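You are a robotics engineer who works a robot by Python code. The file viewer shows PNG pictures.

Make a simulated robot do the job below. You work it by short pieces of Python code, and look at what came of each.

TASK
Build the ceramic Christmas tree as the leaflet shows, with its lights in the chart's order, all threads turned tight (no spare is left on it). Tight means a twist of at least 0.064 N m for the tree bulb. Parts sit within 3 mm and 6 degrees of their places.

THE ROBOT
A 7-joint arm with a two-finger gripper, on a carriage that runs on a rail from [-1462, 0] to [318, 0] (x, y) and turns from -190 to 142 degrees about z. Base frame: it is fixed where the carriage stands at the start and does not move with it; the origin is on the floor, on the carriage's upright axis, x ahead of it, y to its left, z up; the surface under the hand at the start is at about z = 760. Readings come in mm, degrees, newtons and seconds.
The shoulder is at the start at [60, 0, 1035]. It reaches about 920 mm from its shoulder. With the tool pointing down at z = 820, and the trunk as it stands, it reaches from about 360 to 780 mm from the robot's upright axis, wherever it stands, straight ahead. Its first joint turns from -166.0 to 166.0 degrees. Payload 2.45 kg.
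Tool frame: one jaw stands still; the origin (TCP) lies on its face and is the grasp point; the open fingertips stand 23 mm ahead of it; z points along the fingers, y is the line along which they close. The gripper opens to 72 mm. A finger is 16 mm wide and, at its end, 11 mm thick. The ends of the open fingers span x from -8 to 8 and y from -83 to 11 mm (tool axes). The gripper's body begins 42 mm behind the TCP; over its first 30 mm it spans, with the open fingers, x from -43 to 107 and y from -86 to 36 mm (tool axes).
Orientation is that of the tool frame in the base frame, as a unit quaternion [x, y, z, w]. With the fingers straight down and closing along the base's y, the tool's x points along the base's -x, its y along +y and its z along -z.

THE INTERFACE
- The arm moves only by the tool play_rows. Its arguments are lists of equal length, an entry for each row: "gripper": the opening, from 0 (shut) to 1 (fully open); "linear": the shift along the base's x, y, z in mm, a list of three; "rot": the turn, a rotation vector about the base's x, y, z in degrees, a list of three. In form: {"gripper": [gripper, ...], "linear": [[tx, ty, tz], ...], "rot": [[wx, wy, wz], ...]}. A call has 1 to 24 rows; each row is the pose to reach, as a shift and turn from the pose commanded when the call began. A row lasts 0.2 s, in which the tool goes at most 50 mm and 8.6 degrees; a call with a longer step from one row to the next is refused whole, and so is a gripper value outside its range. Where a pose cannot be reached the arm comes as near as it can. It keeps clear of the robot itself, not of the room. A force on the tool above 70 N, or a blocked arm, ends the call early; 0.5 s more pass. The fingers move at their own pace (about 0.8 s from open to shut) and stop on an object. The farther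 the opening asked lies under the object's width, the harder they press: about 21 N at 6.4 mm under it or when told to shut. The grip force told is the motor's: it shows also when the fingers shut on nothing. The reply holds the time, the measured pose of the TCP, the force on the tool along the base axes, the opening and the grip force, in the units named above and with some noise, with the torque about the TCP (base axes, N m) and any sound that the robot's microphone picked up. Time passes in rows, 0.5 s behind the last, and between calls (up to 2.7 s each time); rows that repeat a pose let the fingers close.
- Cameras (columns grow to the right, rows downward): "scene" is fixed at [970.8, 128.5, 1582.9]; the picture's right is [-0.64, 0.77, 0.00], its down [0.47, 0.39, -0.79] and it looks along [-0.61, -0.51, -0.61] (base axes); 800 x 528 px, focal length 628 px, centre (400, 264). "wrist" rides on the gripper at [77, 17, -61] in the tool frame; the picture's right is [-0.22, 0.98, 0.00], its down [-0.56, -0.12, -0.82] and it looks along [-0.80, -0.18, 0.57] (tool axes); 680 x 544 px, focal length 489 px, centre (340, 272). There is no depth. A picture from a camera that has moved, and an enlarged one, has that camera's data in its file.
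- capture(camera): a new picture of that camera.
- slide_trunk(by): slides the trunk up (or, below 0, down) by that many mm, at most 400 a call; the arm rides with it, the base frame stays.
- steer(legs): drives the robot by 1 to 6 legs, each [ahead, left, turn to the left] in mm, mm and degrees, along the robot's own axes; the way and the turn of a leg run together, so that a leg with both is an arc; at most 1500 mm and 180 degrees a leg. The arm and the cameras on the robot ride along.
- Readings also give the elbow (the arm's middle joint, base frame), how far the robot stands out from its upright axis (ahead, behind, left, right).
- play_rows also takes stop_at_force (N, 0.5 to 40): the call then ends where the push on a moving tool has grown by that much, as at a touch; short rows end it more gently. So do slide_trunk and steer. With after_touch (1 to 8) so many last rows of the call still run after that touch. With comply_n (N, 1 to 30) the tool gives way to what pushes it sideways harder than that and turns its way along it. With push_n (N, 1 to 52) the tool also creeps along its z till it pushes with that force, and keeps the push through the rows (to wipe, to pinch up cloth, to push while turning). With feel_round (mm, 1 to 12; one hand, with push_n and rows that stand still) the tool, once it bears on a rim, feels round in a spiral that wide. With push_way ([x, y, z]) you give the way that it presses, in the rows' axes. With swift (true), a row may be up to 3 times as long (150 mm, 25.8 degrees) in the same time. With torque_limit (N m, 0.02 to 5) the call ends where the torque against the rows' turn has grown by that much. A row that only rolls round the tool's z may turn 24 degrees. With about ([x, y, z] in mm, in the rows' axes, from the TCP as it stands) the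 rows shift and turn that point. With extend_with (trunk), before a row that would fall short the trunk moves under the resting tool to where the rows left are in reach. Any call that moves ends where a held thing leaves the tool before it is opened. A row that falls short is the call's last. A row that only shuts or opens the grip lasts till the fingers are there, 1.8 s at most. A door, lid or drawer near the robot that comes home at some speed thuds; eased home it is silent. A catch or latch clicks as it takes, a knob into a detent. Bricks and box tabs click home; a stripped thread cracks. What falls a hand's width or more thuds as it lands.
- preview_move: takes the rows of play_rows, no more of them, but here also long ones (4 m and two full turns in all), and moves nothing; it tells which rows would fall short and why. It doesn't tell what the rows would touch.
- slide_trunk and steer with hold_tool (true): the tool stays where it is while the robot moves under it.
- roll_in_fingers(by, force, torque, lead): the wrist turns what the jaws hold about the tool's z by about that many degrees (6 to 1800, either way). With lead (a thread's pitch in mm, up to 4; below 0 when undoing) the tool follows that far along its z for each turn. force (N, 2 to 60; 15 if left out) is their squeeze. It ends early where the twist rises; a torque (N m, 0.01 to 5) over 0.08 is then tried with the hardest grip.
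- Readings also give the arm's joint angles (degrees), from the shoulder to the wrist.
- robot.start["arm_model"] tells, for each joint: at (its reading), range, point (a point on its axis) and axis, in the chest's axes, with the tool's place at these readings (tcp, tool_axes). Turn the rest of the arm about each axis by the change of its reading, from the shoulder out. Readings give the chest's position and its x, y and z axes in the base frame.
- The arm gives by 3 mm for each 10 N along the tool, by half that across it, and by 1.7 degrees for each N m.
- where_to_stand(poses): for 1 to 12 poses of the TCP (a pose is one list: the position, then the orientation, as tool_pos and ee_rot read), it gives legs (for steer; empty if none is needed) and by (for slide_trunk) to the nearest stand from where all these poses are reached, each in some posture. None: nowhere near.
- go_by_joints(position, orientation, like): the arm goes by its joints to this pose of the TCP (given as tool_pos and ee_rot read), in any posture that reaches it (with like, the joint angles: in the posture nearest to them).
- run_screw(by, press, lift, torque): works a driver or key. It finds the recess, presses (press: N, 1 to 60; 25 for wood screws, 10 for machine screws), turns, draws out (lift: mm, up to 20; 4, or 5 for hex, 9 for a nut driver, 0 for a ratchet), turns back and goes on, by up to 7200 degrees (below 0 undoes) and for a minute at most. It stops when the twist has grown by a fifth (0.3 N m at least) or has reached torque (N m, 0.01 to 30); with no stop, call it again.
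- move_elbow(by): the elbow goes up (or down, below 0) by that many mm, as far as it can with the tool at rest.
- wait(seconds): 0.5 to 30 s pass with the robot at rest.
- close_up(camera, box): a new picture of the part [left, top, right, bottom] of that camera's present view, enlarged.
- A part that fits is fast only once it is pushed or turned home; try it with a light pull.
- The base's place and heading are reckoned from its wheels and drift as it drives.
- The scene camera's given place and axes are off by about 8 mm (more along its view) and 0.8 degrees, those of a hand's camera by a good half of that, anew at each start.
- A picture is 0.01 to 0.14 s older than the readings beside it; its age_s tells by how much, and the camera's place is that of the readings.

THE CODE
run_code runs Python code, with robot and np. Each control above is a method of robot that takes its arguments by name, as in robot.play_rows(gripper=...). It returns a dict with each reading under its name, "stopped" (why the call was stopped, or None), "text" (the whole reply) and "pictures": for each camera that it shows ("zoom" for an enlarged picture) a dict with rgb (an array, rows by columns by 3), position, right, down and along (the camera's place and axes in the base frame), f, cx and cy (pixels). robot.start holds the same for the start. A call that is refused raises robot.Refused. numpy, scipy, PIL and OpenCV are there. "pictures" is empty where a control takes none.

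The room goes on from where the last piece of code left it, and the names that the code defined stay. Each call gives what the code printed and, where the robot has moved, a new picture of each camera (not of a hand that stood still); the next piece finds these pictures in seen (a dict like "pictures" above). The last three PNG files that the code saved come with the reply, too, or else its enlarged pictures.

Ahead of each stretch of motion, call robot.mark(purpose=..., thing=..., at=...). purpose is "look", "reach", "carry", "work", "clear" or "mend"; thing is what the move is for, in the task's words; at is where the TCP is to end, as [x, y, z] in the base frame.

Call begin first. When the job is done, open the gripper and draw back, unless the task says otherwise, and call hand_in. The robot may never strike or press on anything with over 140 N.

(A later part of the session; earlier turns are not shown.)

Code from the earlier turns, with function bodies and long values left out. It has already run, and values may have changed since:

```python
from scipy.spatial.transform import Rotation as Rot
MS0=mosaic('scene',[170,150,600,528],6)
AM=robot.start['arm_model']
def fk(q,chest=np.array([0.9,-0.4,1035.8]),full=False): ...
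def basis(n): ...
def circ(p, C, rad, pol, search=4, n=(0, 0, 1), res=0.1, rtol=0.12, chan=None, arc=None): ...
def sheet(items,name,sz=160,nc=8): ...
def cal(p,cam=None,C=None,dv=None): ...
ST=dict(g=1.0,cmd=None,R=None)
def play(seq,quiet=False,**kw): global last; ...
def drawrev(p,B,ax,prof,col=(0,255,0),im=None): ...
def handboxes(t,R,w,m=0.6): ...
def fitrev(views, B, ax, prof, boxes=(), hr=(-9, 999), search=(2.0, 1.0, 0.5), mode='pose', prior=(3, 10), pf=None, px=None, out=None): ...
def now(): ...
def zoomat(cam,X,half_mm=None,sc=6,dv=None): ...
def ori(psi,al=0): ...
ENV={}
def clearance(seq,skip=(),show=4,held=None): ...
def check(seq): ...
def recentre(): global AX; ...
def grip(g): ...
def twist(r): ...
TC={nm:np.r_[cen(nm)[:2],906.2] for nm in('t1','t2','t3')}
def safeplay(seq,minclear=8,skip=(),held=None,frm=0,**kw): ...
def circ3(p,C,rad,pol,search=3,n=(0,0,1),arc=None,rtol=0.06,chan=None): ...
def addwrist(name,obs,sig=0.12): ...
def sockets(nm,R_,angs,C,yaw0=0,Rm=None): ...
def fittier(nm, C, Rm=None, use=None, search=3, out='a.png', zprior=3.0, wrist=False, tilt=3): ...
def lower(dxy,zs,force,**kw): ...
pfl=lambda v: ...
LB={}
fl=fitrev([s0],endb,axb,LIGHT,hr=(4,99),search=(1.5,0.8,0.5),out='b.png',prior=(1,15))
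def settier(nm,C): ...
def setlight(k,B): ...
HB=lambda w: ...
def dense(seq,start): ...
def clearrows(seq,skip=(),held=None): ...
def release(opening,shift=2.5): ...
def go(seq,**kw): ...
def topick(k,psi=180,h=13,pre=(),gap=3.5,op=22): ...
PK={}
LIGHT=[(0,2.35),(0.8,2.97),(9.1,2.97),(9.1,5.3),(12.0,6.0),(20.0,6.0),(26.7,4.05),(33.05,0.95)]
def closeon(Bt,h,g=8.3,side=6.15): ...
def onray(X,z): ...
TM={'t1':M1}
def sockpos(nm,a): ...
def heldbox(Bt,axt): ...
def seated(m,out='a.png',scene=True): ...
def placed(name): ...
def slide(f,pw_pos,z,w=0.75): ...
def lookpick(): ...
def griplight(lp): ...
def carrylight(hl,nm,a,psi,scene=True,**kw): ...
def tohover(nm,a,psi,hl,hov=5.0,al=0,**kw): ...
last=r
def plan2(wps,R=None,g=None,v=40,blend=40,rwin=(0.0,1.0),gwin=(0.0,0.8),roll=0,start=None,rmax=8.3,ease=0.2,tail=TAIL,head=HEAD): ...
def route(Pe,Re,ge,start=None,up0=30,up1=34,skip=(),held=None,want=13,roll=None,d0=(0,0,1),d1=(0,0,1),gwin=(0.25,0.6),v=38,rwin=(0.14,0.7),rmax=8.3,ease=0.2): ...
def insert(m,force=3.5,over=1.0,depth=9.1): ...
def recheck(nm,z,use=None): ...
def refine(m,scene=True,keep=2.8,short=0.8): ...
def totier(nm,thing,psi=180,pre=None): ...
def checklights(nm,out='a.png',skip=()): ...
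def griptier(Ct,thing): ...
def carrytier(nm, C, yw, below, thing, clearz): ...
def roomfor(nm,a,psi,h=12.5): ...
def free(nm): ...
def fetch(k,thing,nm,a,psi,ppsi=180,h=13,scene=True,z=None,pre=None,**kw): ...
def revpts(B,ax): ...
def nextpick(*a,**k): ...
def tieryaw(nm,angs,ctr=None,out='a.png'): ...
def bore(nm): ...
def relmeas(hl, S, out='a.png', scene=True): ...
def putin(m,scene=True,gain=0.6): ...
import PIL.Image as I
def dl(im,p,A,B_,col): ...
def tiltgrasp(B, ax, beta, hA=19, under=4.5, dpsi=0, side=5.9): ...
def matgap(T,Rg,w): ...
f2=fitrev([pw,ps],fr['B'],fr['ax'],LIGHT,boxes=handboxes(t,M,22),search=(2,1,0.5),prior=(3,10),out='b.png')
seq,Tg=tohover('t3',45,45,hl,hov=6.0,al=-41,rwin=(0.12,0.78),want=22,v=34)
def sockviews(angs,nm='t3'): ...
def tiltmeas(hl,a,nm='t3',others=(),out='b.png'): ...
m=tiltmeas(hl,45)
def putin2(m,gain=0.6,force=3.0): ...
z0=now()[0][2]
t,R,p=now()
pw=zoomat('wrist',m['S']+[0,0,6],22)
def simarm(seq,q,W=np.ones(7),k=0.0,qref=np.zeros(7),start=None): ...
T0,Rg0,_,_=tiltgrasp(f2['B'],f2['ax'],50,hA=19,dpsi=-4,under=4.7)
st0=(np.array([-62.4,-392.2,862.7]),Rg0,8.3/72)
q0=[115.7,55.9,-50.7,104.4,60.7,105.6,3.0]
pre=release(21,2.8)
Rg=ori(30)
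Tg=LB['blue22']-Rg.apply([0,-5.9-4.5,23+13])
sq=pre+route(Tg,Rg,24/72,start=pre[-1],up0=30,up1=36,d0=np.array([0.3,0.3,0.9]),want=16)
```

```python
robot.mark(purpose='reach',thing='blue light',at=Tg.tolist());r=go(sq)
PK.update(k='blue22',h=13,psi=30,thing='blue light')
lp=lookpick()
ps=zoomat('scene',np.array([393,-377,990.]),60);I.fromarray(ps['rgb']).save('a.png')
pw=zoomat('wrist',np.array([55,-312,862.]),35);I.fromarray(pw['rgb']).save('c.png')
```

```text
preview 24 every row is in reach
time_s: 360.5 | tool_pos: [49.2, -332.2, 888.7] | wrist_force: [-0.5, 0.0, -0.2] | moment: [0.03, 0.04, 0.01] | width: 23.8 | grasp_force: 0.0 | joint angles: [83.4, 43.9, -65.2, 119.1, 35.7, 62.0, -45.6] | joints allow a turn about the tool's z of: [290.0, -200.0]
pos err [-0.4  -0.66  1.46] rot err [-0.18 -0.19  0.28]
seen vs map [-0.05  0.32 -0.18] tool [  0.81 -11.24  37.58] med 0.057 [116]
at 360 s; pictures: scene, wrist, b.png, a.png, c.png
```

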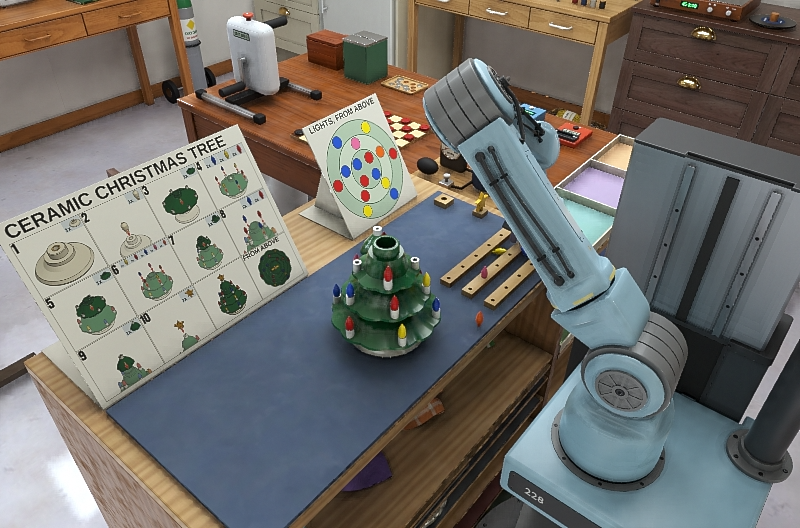

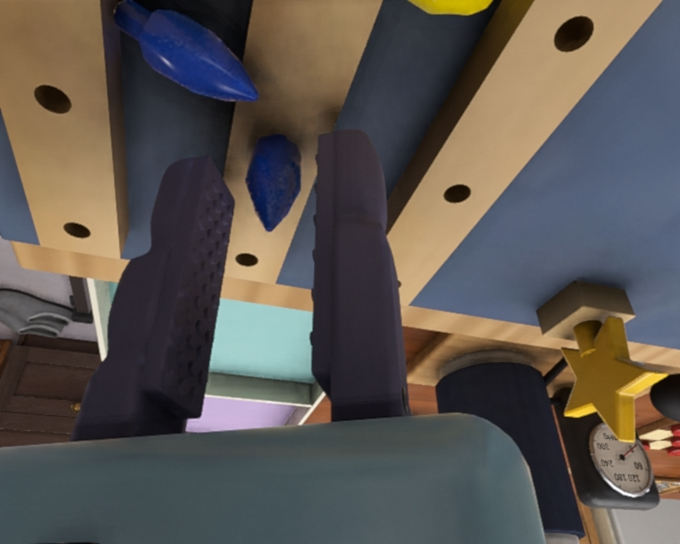

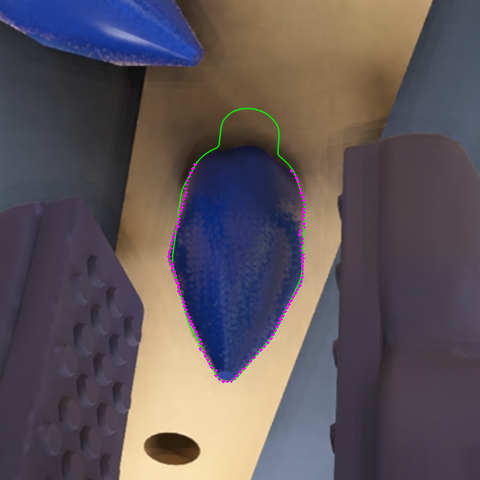

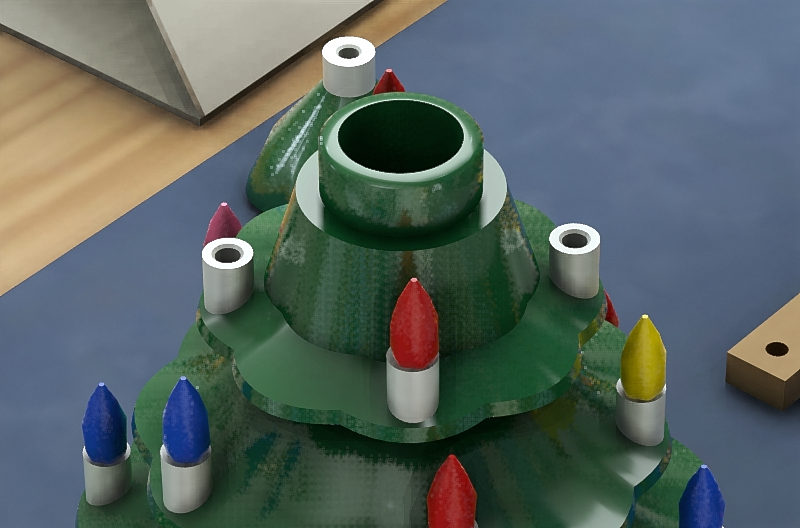

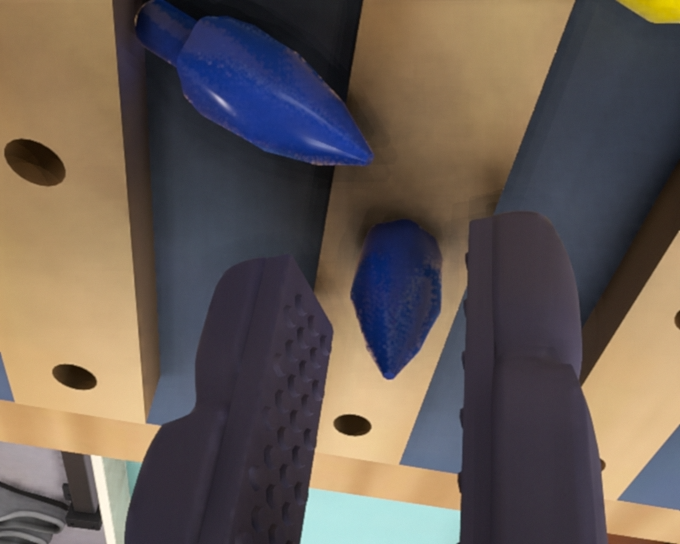

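```python
t,R,p=now();M=R.as_matrix()
pw=zoomat('wrist',fl['B']+16*fl['ax'],26)
fl2=fitrev([pw,cal(MS0)],fl['B'],fl['ax'],LIGHT,boxes=handboxes(t,M,24),search=(2.5,1.2,0.5),prior=(3,8),out='b.png')
print(fl2['B'],fl2['ax'].round(3).tolist(),fl2['med'],fl2['n'],'h16',fl2['B']+16*fl2['ax'],'tip',fl2['B']+33*fl2['ax'])
print(ENV['racks'].min(0),ENV['racks'].max(0))
```

```text
[  61.83 -286.86  850.62] [0.044, -0.848, 0.528] 0.05750497750603271 [138, 150] h16 [  62.54 -300.43  859.07] tip [  63.29 -314.84  868.05]
[ -11.5  -380.6   860.05] [ 232.5  -265.    860.05]
at 360 s; pictures: b.png
```

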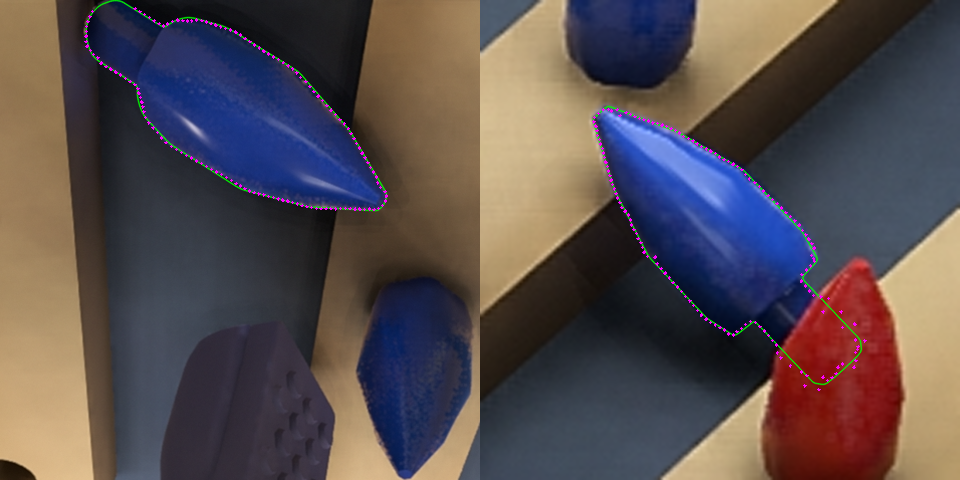

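```python
c=bore('t3');y3=tieryaw('t3',[45,135,315],ctr=c)
ENV['lean']=np.array([fl2['B']+fl2['ax']*h+r*(np.cos(a)*basis(fl2['ax'])[0]+np.sin(a)*basis(fl2['ax'])[1]) for h,r in[(0,3),(9,5.3),(12,6),(16,6),(20,6),(26.7,4),(33,1)] for a in np.linspace(0,6.28,12)])
for psi in(-57,-45,-33):print(psi,roomfor('t3',315,psi))
robot.mark(purpose='reach',thing='blue light',at=ST['cmd'].tolist())
hl=griplight(lp)
```

```text
t3 bore [ 391.74 -377.51 1029.9 ] 15.88 0.04
t3 centre [ 391.74 -377.49] yaw -0.93 +- 0.16 res [-0.01 -0.11  0.09]
-57 5.2
-45 6.8
-33 4.9
shift [-1.84  4.81 -1.58]
time_s: 361.8 | tool_pos: [47.9, -326.3, 887.3] | wrist_force: [0.3, -0.1, 0.5] | mean force: [-0.04, -0.1, 0.1] | moment: [-0.02, 0.0, -0.02] | width: 11.8 | grasp_force: 10.7 | joint angles: [83.8, 43.6, -65.1, 119.9, 36.1, 61.3, -46.3] | joints allow a turn about the tool's z of: [300.0, -200.0]
in hand [-1.35 -5.85 36.12] 0.059
at 362 s; pictures: scene, wrist, a.png, c.png
```

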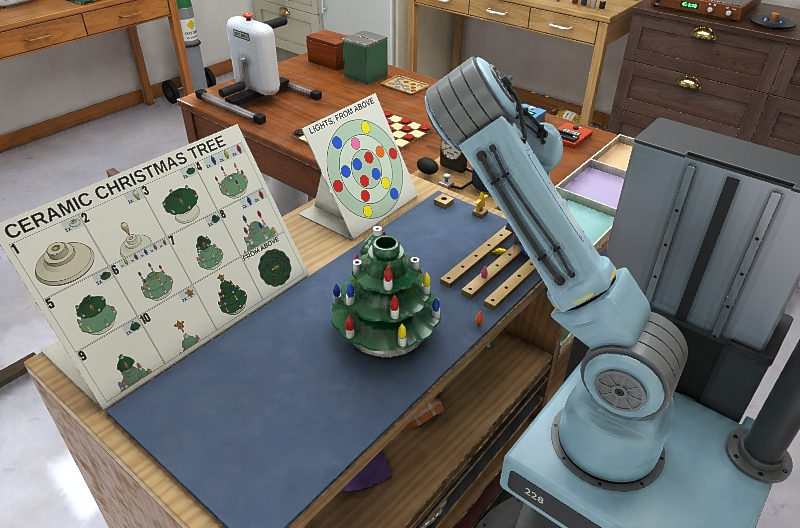

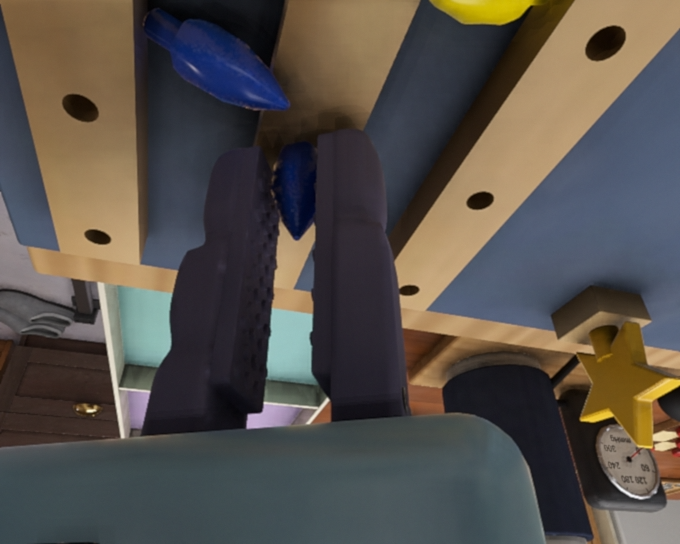

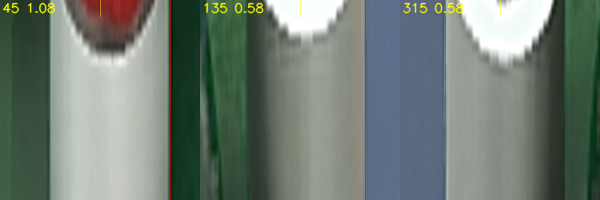

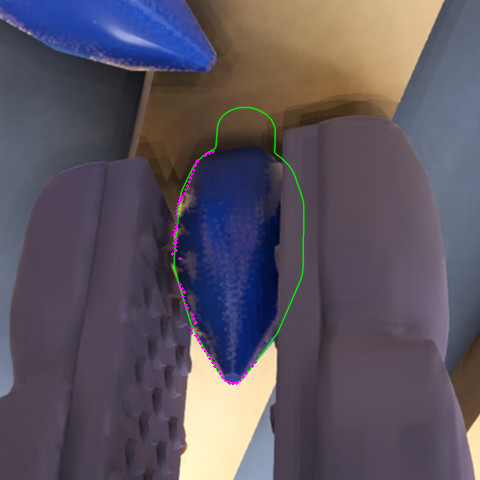

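```python
print(TC)
a1=checklights('t1',out='a.png',skip=(180,240));a2=checklights('t2',out='b.png',skip=(198,))
for a in(135,315):
    S=sockpos('t3',a);d=circ(zoomat('scene',S),S,6.65,-1,3,rtol=0.04);print(a,d['X'],d['X']-S,round(d['r'],2),round(d['rms'],2))
y2=tieryaw('t2',[54,126,342],out=None);y1=tieryaw('t1',[0,60,120,300],out=None)
```

```text
{'t1': array([ 393.3 , -376.95,  946.  ]), 't2': array([ 392.73, -377.67,  988.7 ]), 't3': array([ 393.16, -377.05, 1029.9 ])}
t1 centre [ 393.43 -377.7 ] yaw -1.94 res [[-0.2, 0.1], [0.2, 0.1], [-0.1, 0.1], [0.1, -0.3]]
t2 centre [ 393.28 -376.91] yaw -1.93 res [[0.5, 0.3], [-0.4, -0.7], [-0.8, 0.2], [0.5, -0.1]]
135 [ 360.47 -345.15  994.95] [-1.81 -0.69  0.  ] 6.65 0.04
315 [ 422.97 -409.85  994.95] [-1.08 -0.22  0.  ] 6.65 0.04
t2 centre [ 393.25 -376.94] yaw -1.69 +- 0.15 res [-0.02 -0.04  0.07]
t1 centre [ 393.56 -377.04] yaw -1.95 +- 0.07 res [-0.01  0.02 -0.01  0.01]
at 362 s; pictures: a.png, t.png, b.png
```

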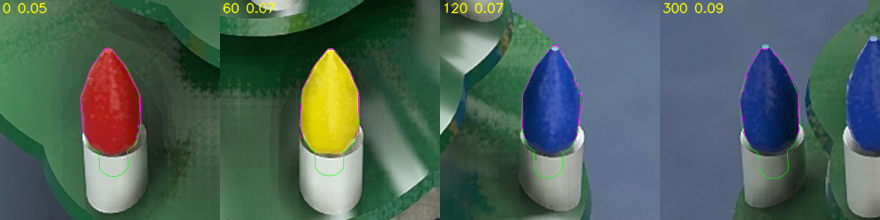

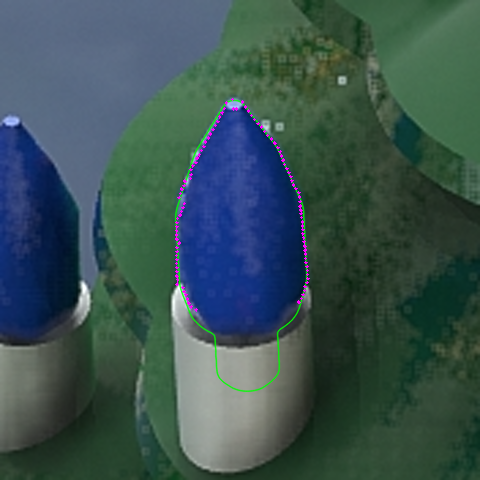

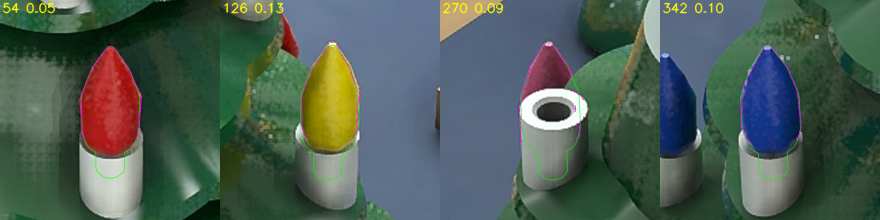

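```python
TC['t3']=np.array([391.73,-377.5,1029.9]);TM['t3']=Rot.from_rotvec([0,0,np.radians(-0.93)]).as_matrix();settier('t3',TC['t3'])
print(sockpos('t3',315),sockpos('t3',135))
for a in(45,225):setlight(f't3_{a}',sockpos('t3',a)-[0,0,9.1])
seq,Tg=tohover('t3',315,-45,hl,want=16)
Q=simarm(seq,last['joint angles'])
for q in Q[::10].tolist()+[Q[-1].tolist()]:
    X,O,pts=fk(q,np.array(last['chest position']),True);print(np.round(q),X.round(0),'elbow',pts[3].round(0))
robot.mark(purpose='carry',thing=PK['thing'],at=(Tg-[0,0,14]).tolist());go(seq)
m=relmeas(hl,PK['S'],scene='socket')
```

```text
[ 422.96 -409.76  994.95] [ 360.5  -345.24  994.95]
route rows 22 extra 36 36 margin 0.2 (16.2, 'held', 't3') end (5.0, 'held', 't3')
[ 83.  44. -66. 120.  36.  62. -46.] [  47. -327.  890.] elbow [ 319. -292. 1249.]
[ 71.  39. -78. 117.  24.  73. -30.] [  80. -335.  969.] elbow [ 370. -256. 1278.]
[ 52.  41. -91. 118.  21.  82. -10.] [ 164. -354. 1003.] elbow [ 454. -233. 1272.]
[  38.   47. -101.  116.   18.   96.    9.] [ 248. -374. 1035.] elbow [ 527. -208. 1248.]
[  29.   53. -107.  110.   14.  111.   28.] [ 332. -394. 1068.] elbow [ 580. -184. 1219.]
[  24.   59. -110.  103.   11.  124.   44.] [ 413. -413. 1082.] elbow [ 617. -171. 1185.]
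[  24.   65. -109.  108.   18.  123.   44.] [ 420. -415. 1036.] elbow [ 636. -180. 1149.]
preview 22 every row is in reach
time_s: 366.3 | tool_pos: [417.9, -414.5, 1037.5] | wrist_force: [-0.1, -0.2, 0.4] | moment: [0.01, 0.01, 0.01] | width: 11.8 | grasp_force: 10.2 | joint angles: [24.2, 64.8, -109.5, 108.0, 17.8, 122.3, 43.6] | joints allow a turn about the tool's z of: [170.0, -290.0]
pos err [-1.44  0.55  1.47] rot err [-0.36  0.01  0.42]
socket [ 422.96 -409.76  994.95] (vs plan [0. 0. 0.] ) hand shift [-0.25  0.09 -0.55] | light tool [-1.49 -5.98 36.08] tilt [0.06 0.26] med 0.053 [83] => d [ 1.74 -0.63 -5.92]
at 366 s; pictures: scene, wrist, t.png, u.png, a.png
```

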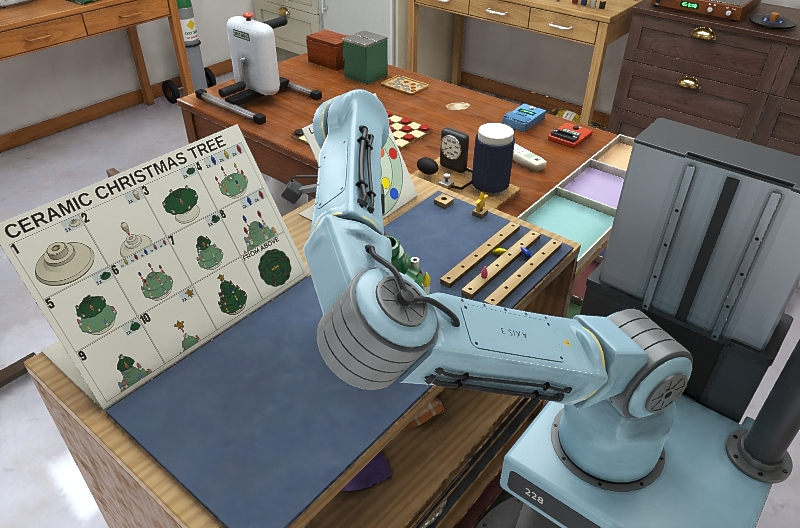

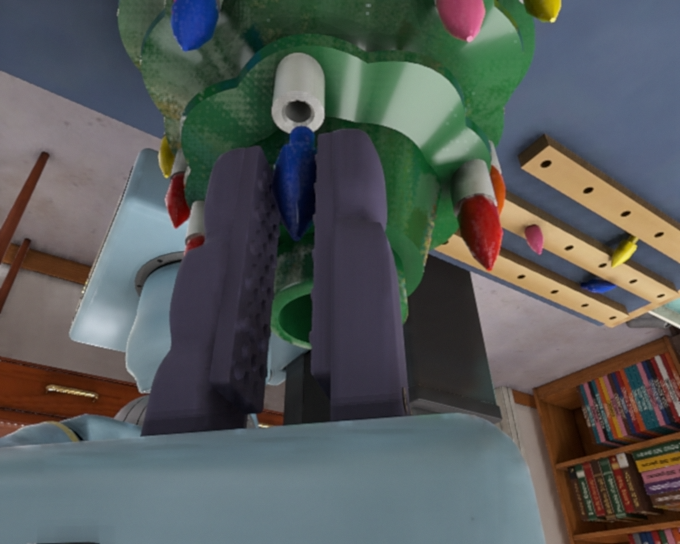

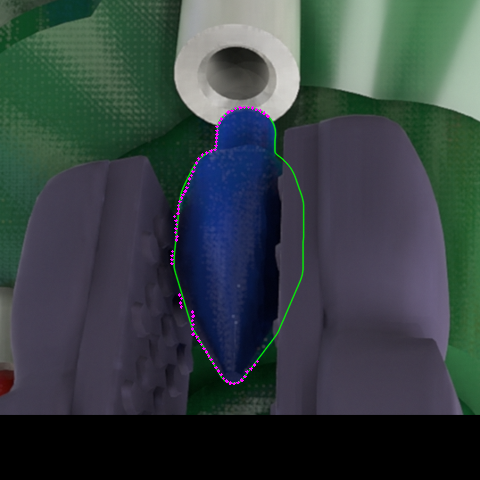

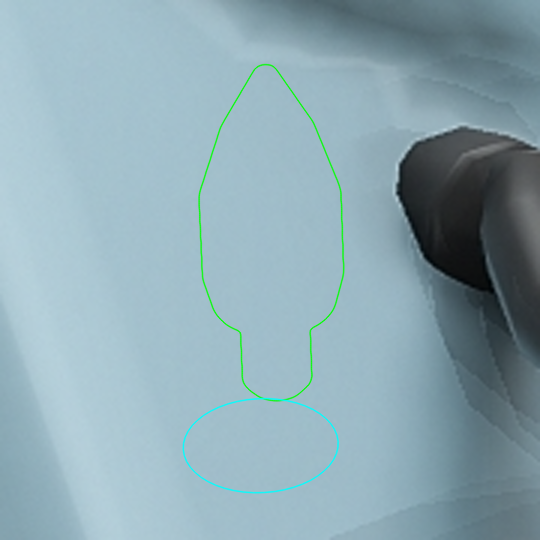

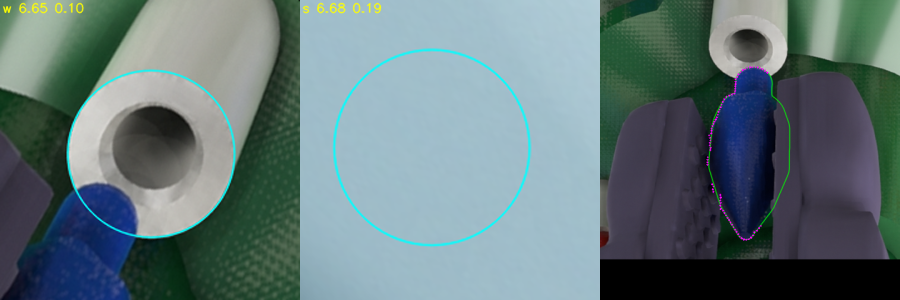

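```python
m=refine(m,scene=False,keep=2.8,short=0.6)
```

```text
socket [ 422.96 -409.76  994.95] (vs plan [0. 0. 0.] ) hand shift [-0.86  1.42 -1.17] | light tool [-1.44 -5.71 36.06] tilt [0.5  0.74] med 0.076 [86] => d [ 0.98 -0.31 -1.77]
asked [ 1.17 -0.43 -3.12] got [ 0.75 -0.32 -4.15]
at 367 s; pictures: scene, wrist, t.png, u.png, a.png
```

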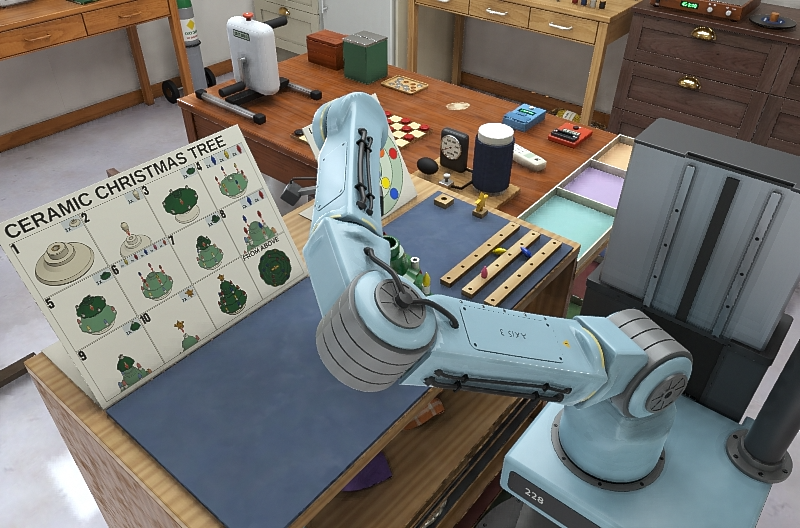

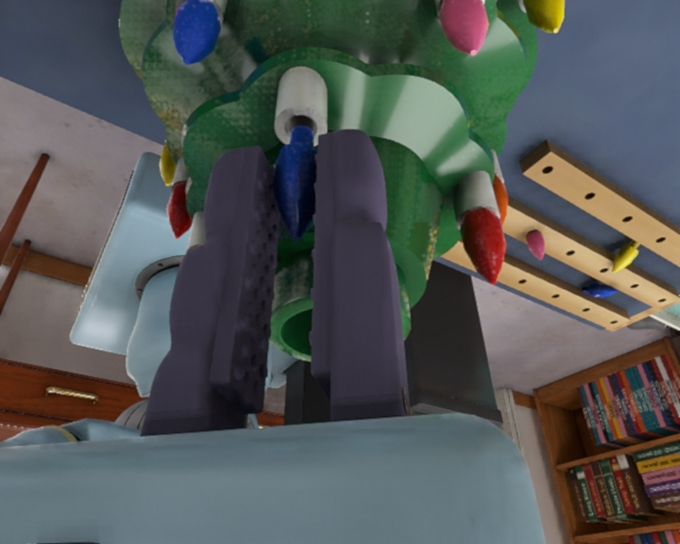

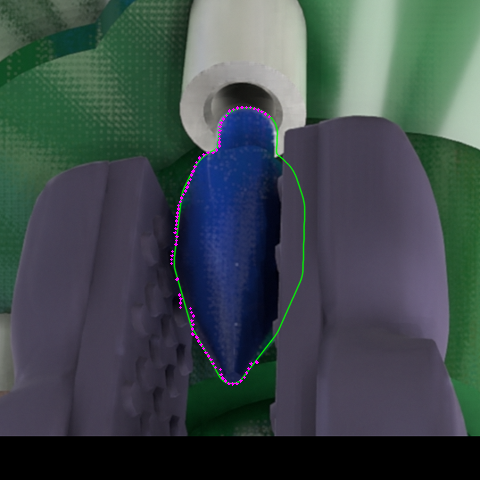

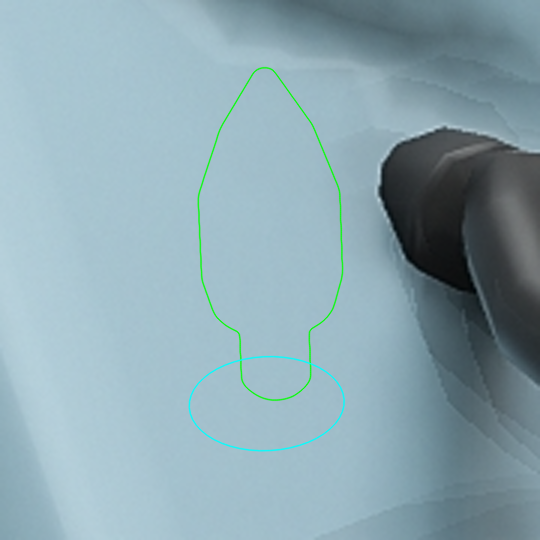

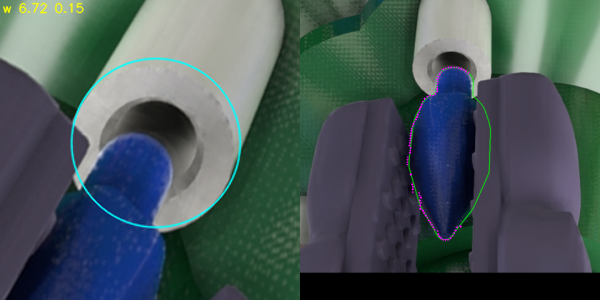

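```python
t,R,p=now();M=R.as_matrix();S=PK['S'];print(t,'abs d',S-(t+M@hl['Bt']))
pw=zoomat('wrist',S+[0,0,2],14);azw=np.degrees(np.arctan2(*(pw['position']-S)[1::-1]));it=[]
for rad,pol,arc in[(6.6,-1,(azw+40,azw+125)),(4.2,0,(azw-100,azw+110)),(6.6,0,(azw-90,azw+125))]:
    d=circ(pw,S,rad,pol,1.5,arc=arc,rtol=0.03);print(rad,d['X']-S,round(d['r'],2),round(d['rms'],2));it.append((str(rad),d['vis']))
sheet(it,'b.png',300)
B=t+M@m['Bt']
im=drawrev(pw,B,M@m['axt'],LIGHT[:3],(0,255,0));q=dict(pw);q['rgb']=im
I.fromarray(drawrev(q,S,[0,0,1],[(-8,6.65),(0,6.65),(0,4.2)],(0,255,255))).save('a.png')
```

```text
[ 419.88 -415.72 1033.99] abs d [-0.04  1.07 -2.89]
6.6 [-2.74 -2.72  0.  ] 10.35 0.09
4.2 [-0.03  0.11  0.  ] 4.16 0.07
6.6 [ 0.04 -0.07  0.  ] 6.63 0.15
at 367 s; pictures: b.png, a.png
```

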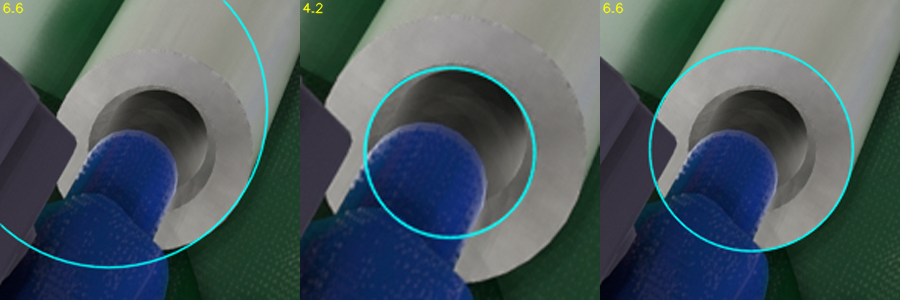

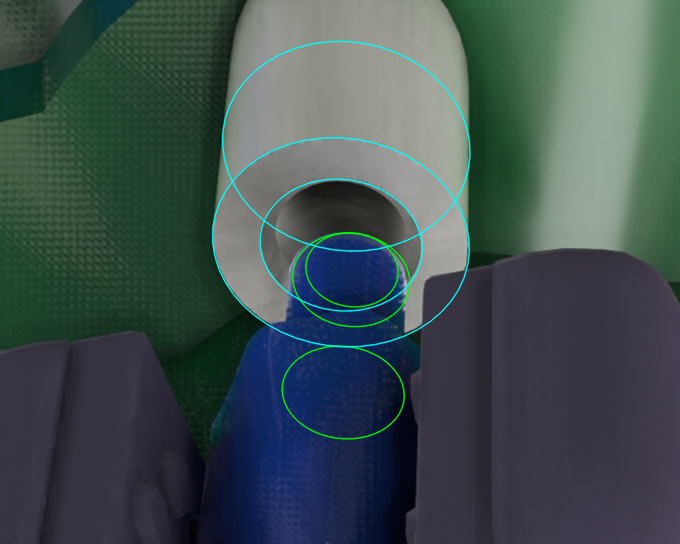

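```python
m['d']=np.array([0.1,1.1,-2.9]);m['okw']=True
r=putin2(m,gain=0.8,force=3.5);print(now()[0])
```

```text
time_s: 369.8 | tool_pos: [420.2, -415.5, 1022.1] | wrist_force: [-0.2, -0.7, 0.5] | moment: [0.0, 0.01, 0.01] | width: 11.8 | grasp_force: 10.5 | joint angles: [24.2, 66.6, -108.8, 109.5, 20.0, 121.5, 43.3] | joints allow a turn about the tool's z of: [170.0, -290.0]
went down 12.3
sank 12.4 of 12.0
[ 420.14 -415.18 1021.61]
at 370 s; pictures: scene, wrist, a.png
```

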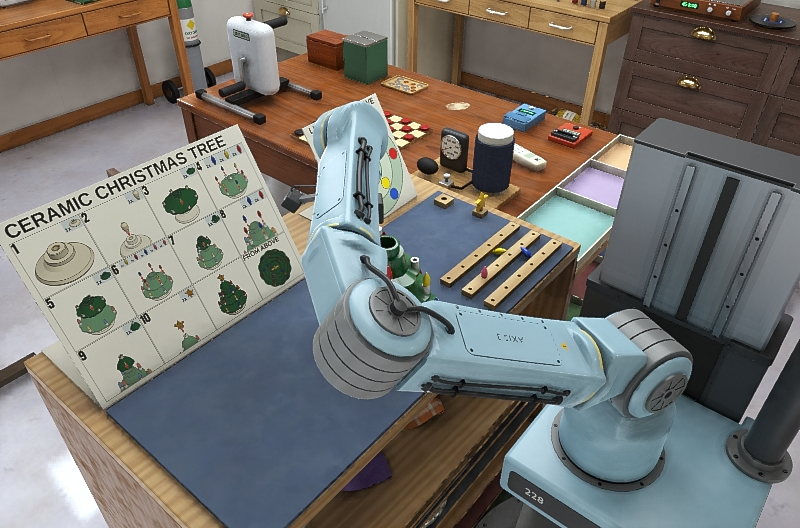

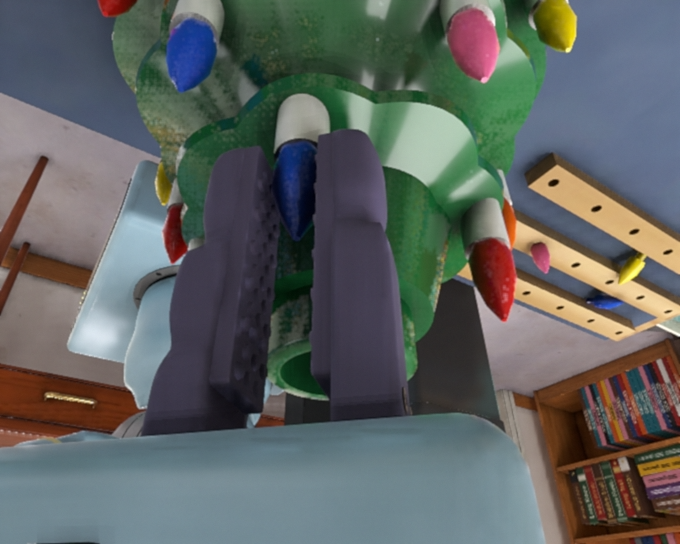

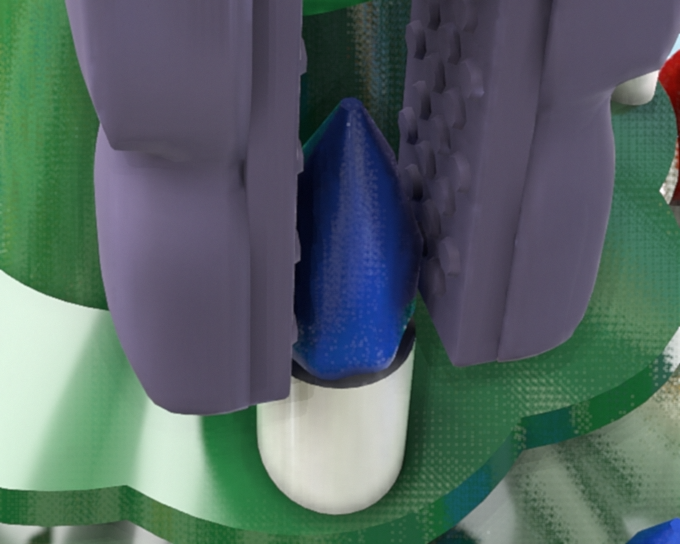

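```python
placed('blue light')
def leangrasp(f,beta,x0=-3.5,z0=20,side=5.9):
    az=np.degrees(np.arctan2(f['ax'][1],f['ax'][0]));Rg=ori(az+180,beta);C=f['B']+16*f['ax'];T=C-Rg.apply([x0,-side,z0]);return T,Rg,Rg.inv().apply(f['B']-T),Rg.inv().apply(f['ax'])
ENV['edges']=np.array([[x,y,z] for x in np.arange(20,110,1.5) for y in(-312.2,-285.3) for z in(860.05,856)])
for beta in(35,40,45):
    T,Rg,Bt,axt=leangrasp(fl2,beta);Tp=T+Rg.apply([0,4.5,0]);print(beta,T,Bt,axt)
    clearance([(Tp,Rg,24/72)],skip=('lean',),show=6)
T,Rg,Bt,axt=leangrasp(fl2,40);Tp=T+Rg.apply([0,4.5,-7])+[0,0,2]
pre=release(21,2.8)
sq=pre+route(Tp,Rg,24/72,start=pre[-1],up0=28,up1=30,d1=Rg.apply([0,0,-1]),want=16)
check(sq);clearance(dense(sq,(ST['cmd'],ST['R'],ST['g']))[12:],show=8)
Q=simarm(sq,last['joint angles'])
for q in Q[::10].tolist()+[Q[-1].tolist()]:
    X,O,pts=fk(q,np.array(last['chest position']),True);print(np.round(q),X.round(0),'elbow',pts[3].round(0),'wrist',pts[5].round(0))
```

```text
35 [  68.88 -308.71  877.46] [ 2.78 -5.9  34.71] [-0.39  0.   -0.92]
clear [('edges', (3.5, 'moving', 0)), ('racks', (3.9, 'moving', 0)), ('mat', (5.5, 'fixed', 0)), ('leanY', (15.7, 'fixed', 0)), ('star', (59.2, 'wrist', 0))]
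40 [  68.96 -310.28  876.64] [ 1.48 -5.9  35.21] [-0.31 -0.   -0.95]
clear [('edges', (2.8, 'moving', 0)), ('racks', (3.3, 'moving', 0)), ('mat', (5.4, 'moving', 0)), ('leanY', (13.4, 'fixed', 0)), ('star', (49.7, 'wrist', 0))]
45 [  69.04 -311.77  875.69] [ 0.13 -5.9  35.58] [-0.23 -0.   -0.97]
clear [('edges', (2.2, 'moving', 0)), ('racks', (2.6, 'moving', 0)), ('mat', (5.3, 'moving', 0)), ('leanY', (11.1, 'fixed', 0)), ('star', (39.7, 'wrist', 0))]
route rows 34 extra 36 84 margin 0.0 (16.0, 'moving', 't3') end (4.2, 'moving', 'edges')
preview 36 every row is in reach
clear [('edges', (4.1, 'moving', 50)), ('racks', (4.6, 'moving', 50)), ('lean', (4.7, 'fixed', 50)), ('mat', (12.7, 'fixed', 50)), ('leanY', (14.7, 'fixed', 50)), ('t3', (16.0, 'moving', 2)), ('t3_225', (24.1, 'fixed', 3)), ('t3_315', (48.9, 'moving', 0))]
[  24.   67. -109.  109.   20.  122.   44.] [ 420. -415. 1021.] elbow [ 641. -183. 1138.] wrist [ 420. -415. 1203.]
[  26.   58. -109.  105.   11.  121.   40.] [ 387. -409. 1075.] elbow [ 606. -179. 1194.] wrist [ 387. -413. 1256.]
[ 34.  45. -94. 107.   2. 107.  14.] [ 305. -389. 1054.] elbow [ 533. -190. 1256.] wrist [ 307. -425. 1232.]
[ 51.  35. -74. 106. -12. 100. -18.] [ 223. -369. 1032.] elbow [ 442. -212. 1291.] wrist [ 227. -440. 1199.]
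[ 72.  35. -57. 102. -25. 101. -55.] [ 141. -350. 1009.] elbow [ 366. -246. 1287.] wrist [ 146. -451. 1160.]
[ 85.  40. -49. 102. -27.  94. -76.] [  79. -329.  959.] elbow [ 316. -281. 1260.] wrist [  85. -445. 1098.]
[ 87.  46. -46. 108. -18.  80. -71.] [  74. -315.  886.] elbow [ 306. -312. 1227.] wrist [  80. -431. 1025.]
[ 87.  46. -46. 108. -18.  80. -71.] [  74. -315.  884.] elbow [ 306. -313. 1226.] wrist [  80. -431. 1023.]
at 370 s; pictures: scene, wrist
```

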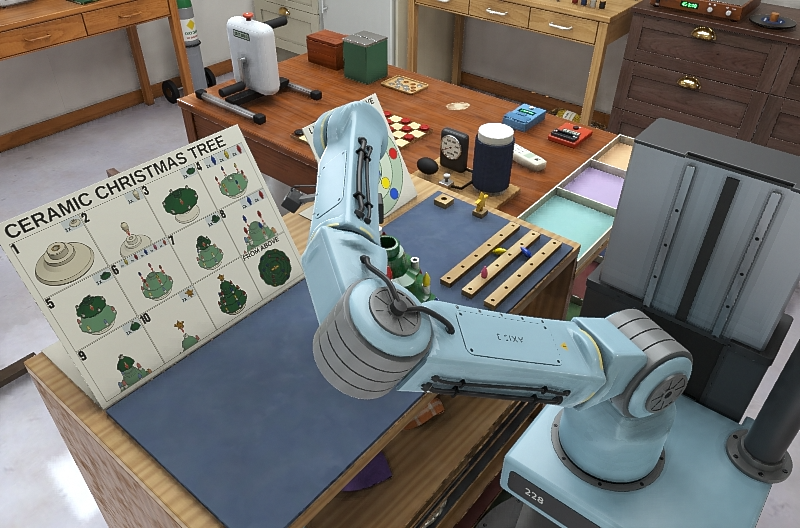

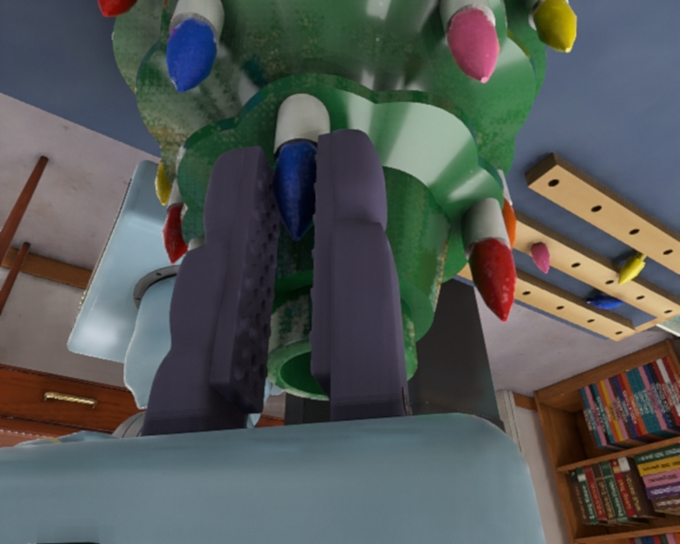

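```python
robot.mark(purpose='reach',thing='blue light',at=T.tolist());r=go(sq)
t,R,p=now();M=R.as_matrix()
pw=zoomat('wrist',fl2['B']+16*fl2['ax'],26)
fl3=fitrev([pw,cal(MS0)],fl2['B'],fl2['ax'],LIGHT,boxes=handboxes(t,M,24),search=(2.0,1.0,0.5),prior=(3,8),out='b.png')
print(fl3['B'],fl3['ax'].round(3).tolist(),fl3['med'],fl3['n'],'h16',fl3['B']+16*fl3['ax'],'tool',M.T@(fl3['B']+16*fl3['ax']-t))
ps=zoomat('scene',np.array([393,-377,990.]),60);I.fromarray(ps['rgb']).save('a.png')
```

```text
preview 36 every row is in reach
time_s: 374.2 | tool_pos: [214.7, -368.9, 1030.2] | wrist_force: [-1.3, 0.4, 0.7] | moment: [0.02, 0.0, 0.01] | width: 22.5 | grasp_force: 0.0 | joint angles: [54.3, 34.5, -71.2, 105.0, -13.5, 100.3, -21.6] | joints allow a turn about the tool's z of: [280.0, -180.0]
time_s: 378.0 | tool_pos: [74.1, -316.0, 884.6] | wrist_force: [-0.7, 0.3, -0.1] | moment: [0.01, 0.01, 0.0] | width: 23.0 | grasp_force: 0.0 | joint angles: [88.1, 46.1, -45.3, 107.5, -18.6, 80.6, -70.7] | joints allow a turn about the tool's z of: [360.0, -130.0]
pos err [ 1.02 -1.15 -0.06] rot err [ 0.07 -0.43  0.09]
[  61.47 -287.44  850.17] [0.039, -0.843, 0.536] 0.06500596256889284 [156, 89] h16 [  62.1  -300.93  858.75] tool [ -4.35 -11.98  29.14]
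at 378 s; pictures: scene, wrist, b.png, a.png
```

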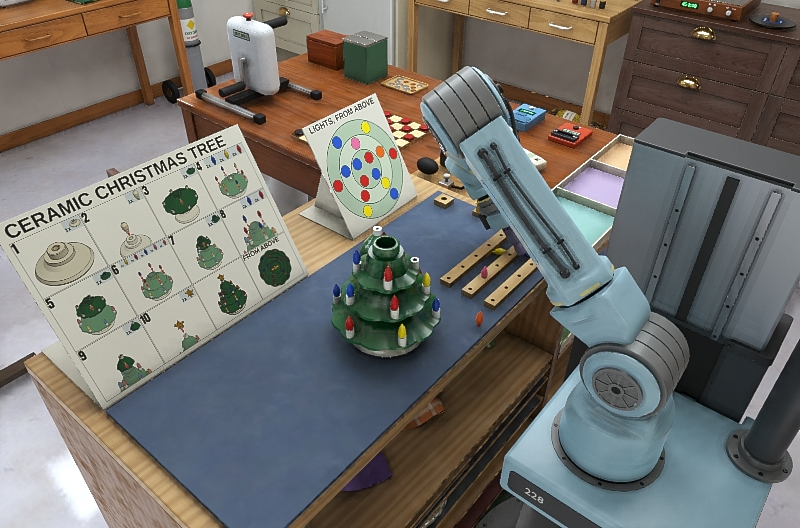

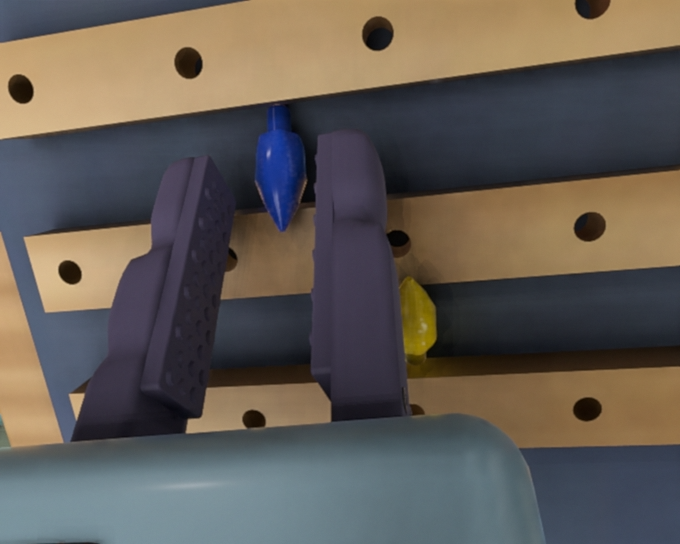

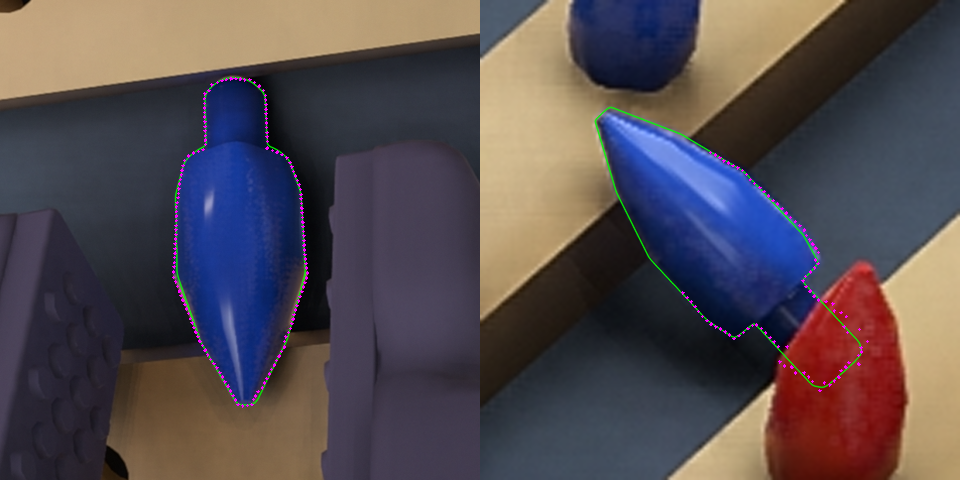

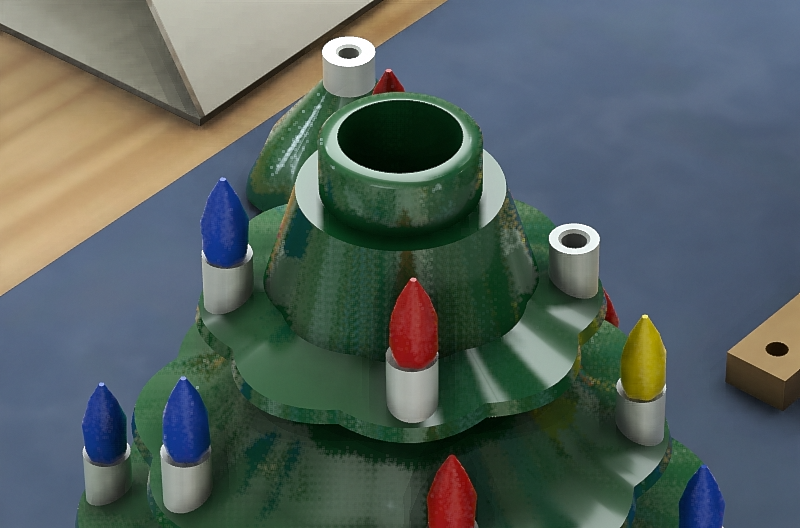

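```python
c0=ST['cmd'].copy();R0=ST['R'];C=M.T@(fl3['B']+16*fl3['ax']-t)
d=R0.apply([C[0]+3.8,-2.3,C[2]-20])
robot.mark(purpose='reach',thing='blue light',at=(c0+d+R0.apply([0,-3.4,0])).tolist())
r=play([(c0+d*s,R0,24/72) for s in(0.3,0.62,0.87,1)],stop_at_force=3.5);assert not r['stopped']
t,R,p=now();M=R.as_matrix();pw=zoomat('wrist',fl2['B']+16*fl2['ax'],26)
fl4=fitrev([pw],fl3['B'],fl3['ax'],LIGHT,boxes=handboxes(t,M,24),mode='pos',search=(2.0,1.0,0.5),prior=(0.25,1),out='b.png')
fl4['B']=slide(fl4,pw['position'],850.4);C=M.T@(fl4['B']+16*fl4['ax']-t);print('h16 in tool',C,fl4['med'],fl4['B'])
assert -6<C[0]<-1.5 and 17<C[2]<22.5 and -13<C[1]<-6.5 and fl4['med']<0.12
c0=ST['cmd'].copy();d=R0.apply([0,C[1]+6.3,np.clip(C[2]-20,-1,1)*0.6])
r=play([(c0+0.7*d,R0,19/72),(c0+d,R0,15.5/72),(c0+d,R0,8.3/72),(c0+d,R0,8.3/72)])
t,R,p=now();M=R.as_matrix();pw=zoomat('wrist',fl2['B']+16*fl2['ax'],26)
Cg=M.T@(fl4['B']+16*fl4['ax']-t);Cg[1]=-5.8;a_=M.T@fl4['ax'];a_[1]=0;a_/=np.linalg.norm(a_);print('guess',Cg,a_)
f6=fitrev([pw],t+M@(Cg-16*a_),M@a_,LIGHT,boxes=handboxes(t,M,12),search=(1.3,0.8,0.45),prior=(0.3,2),out='c.png')
f6['Bt']=M.T@(f6['B']-t);f6['axt']=M.T@f6['ax'];print(f6['B'],f6['Bt'],f6['axt'].round(3).tolist(),f6['Bt']+16*f6['axt'],f6['med'],f6['n'])
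```

```text
time_s: 379.1 | tool_pos: [71.1, -309.7, 878.5] | wrist_force: [0.4, 0.3, 0.3] | moment: [-0.02, -0.03, 0.0] | width: 23.0 | grasp_force: 0.1 | joint angles: [88.0, 47.2, -46.3, 108.3, -16.9, 78.8, -71.4] | joints allow a turn about the tool's z of: [360.0, -130.0]
h16 in tool [-4.38 -9.16 20.8 ] 0.06269054500033086 [  61.23 -286.79  850.68]
time_s: 380.3 | tool_pos: [69.1, -310.3, 876.3] | wrist_force: [0.2, 0.1, -1.1] | mean force: [-0.08, 0.45, 0.31] | moment: [0.03, 0.01, 0.0] | width: 11.3 | grasp_force: 11.2 | joint angles: [88.4, 47.4, -46.2, 108.0, -16.8, 78.6, -71.6] | joints allow a turn about the tool's z of: [360.0, -130.0]
guess [-3.34 -5.8  20.1 ] [-0.3   0.   -0.95]
[  62.39 -286.88  852.  ] [ 2.23 -5.56 34.25] [-0.387, -0.008, -0.922] [-3.97 -5.68 19.5 ] 0.03619086763746847 [75]
at 380 s; pictures: scene, wrist, b.png, c.png
```

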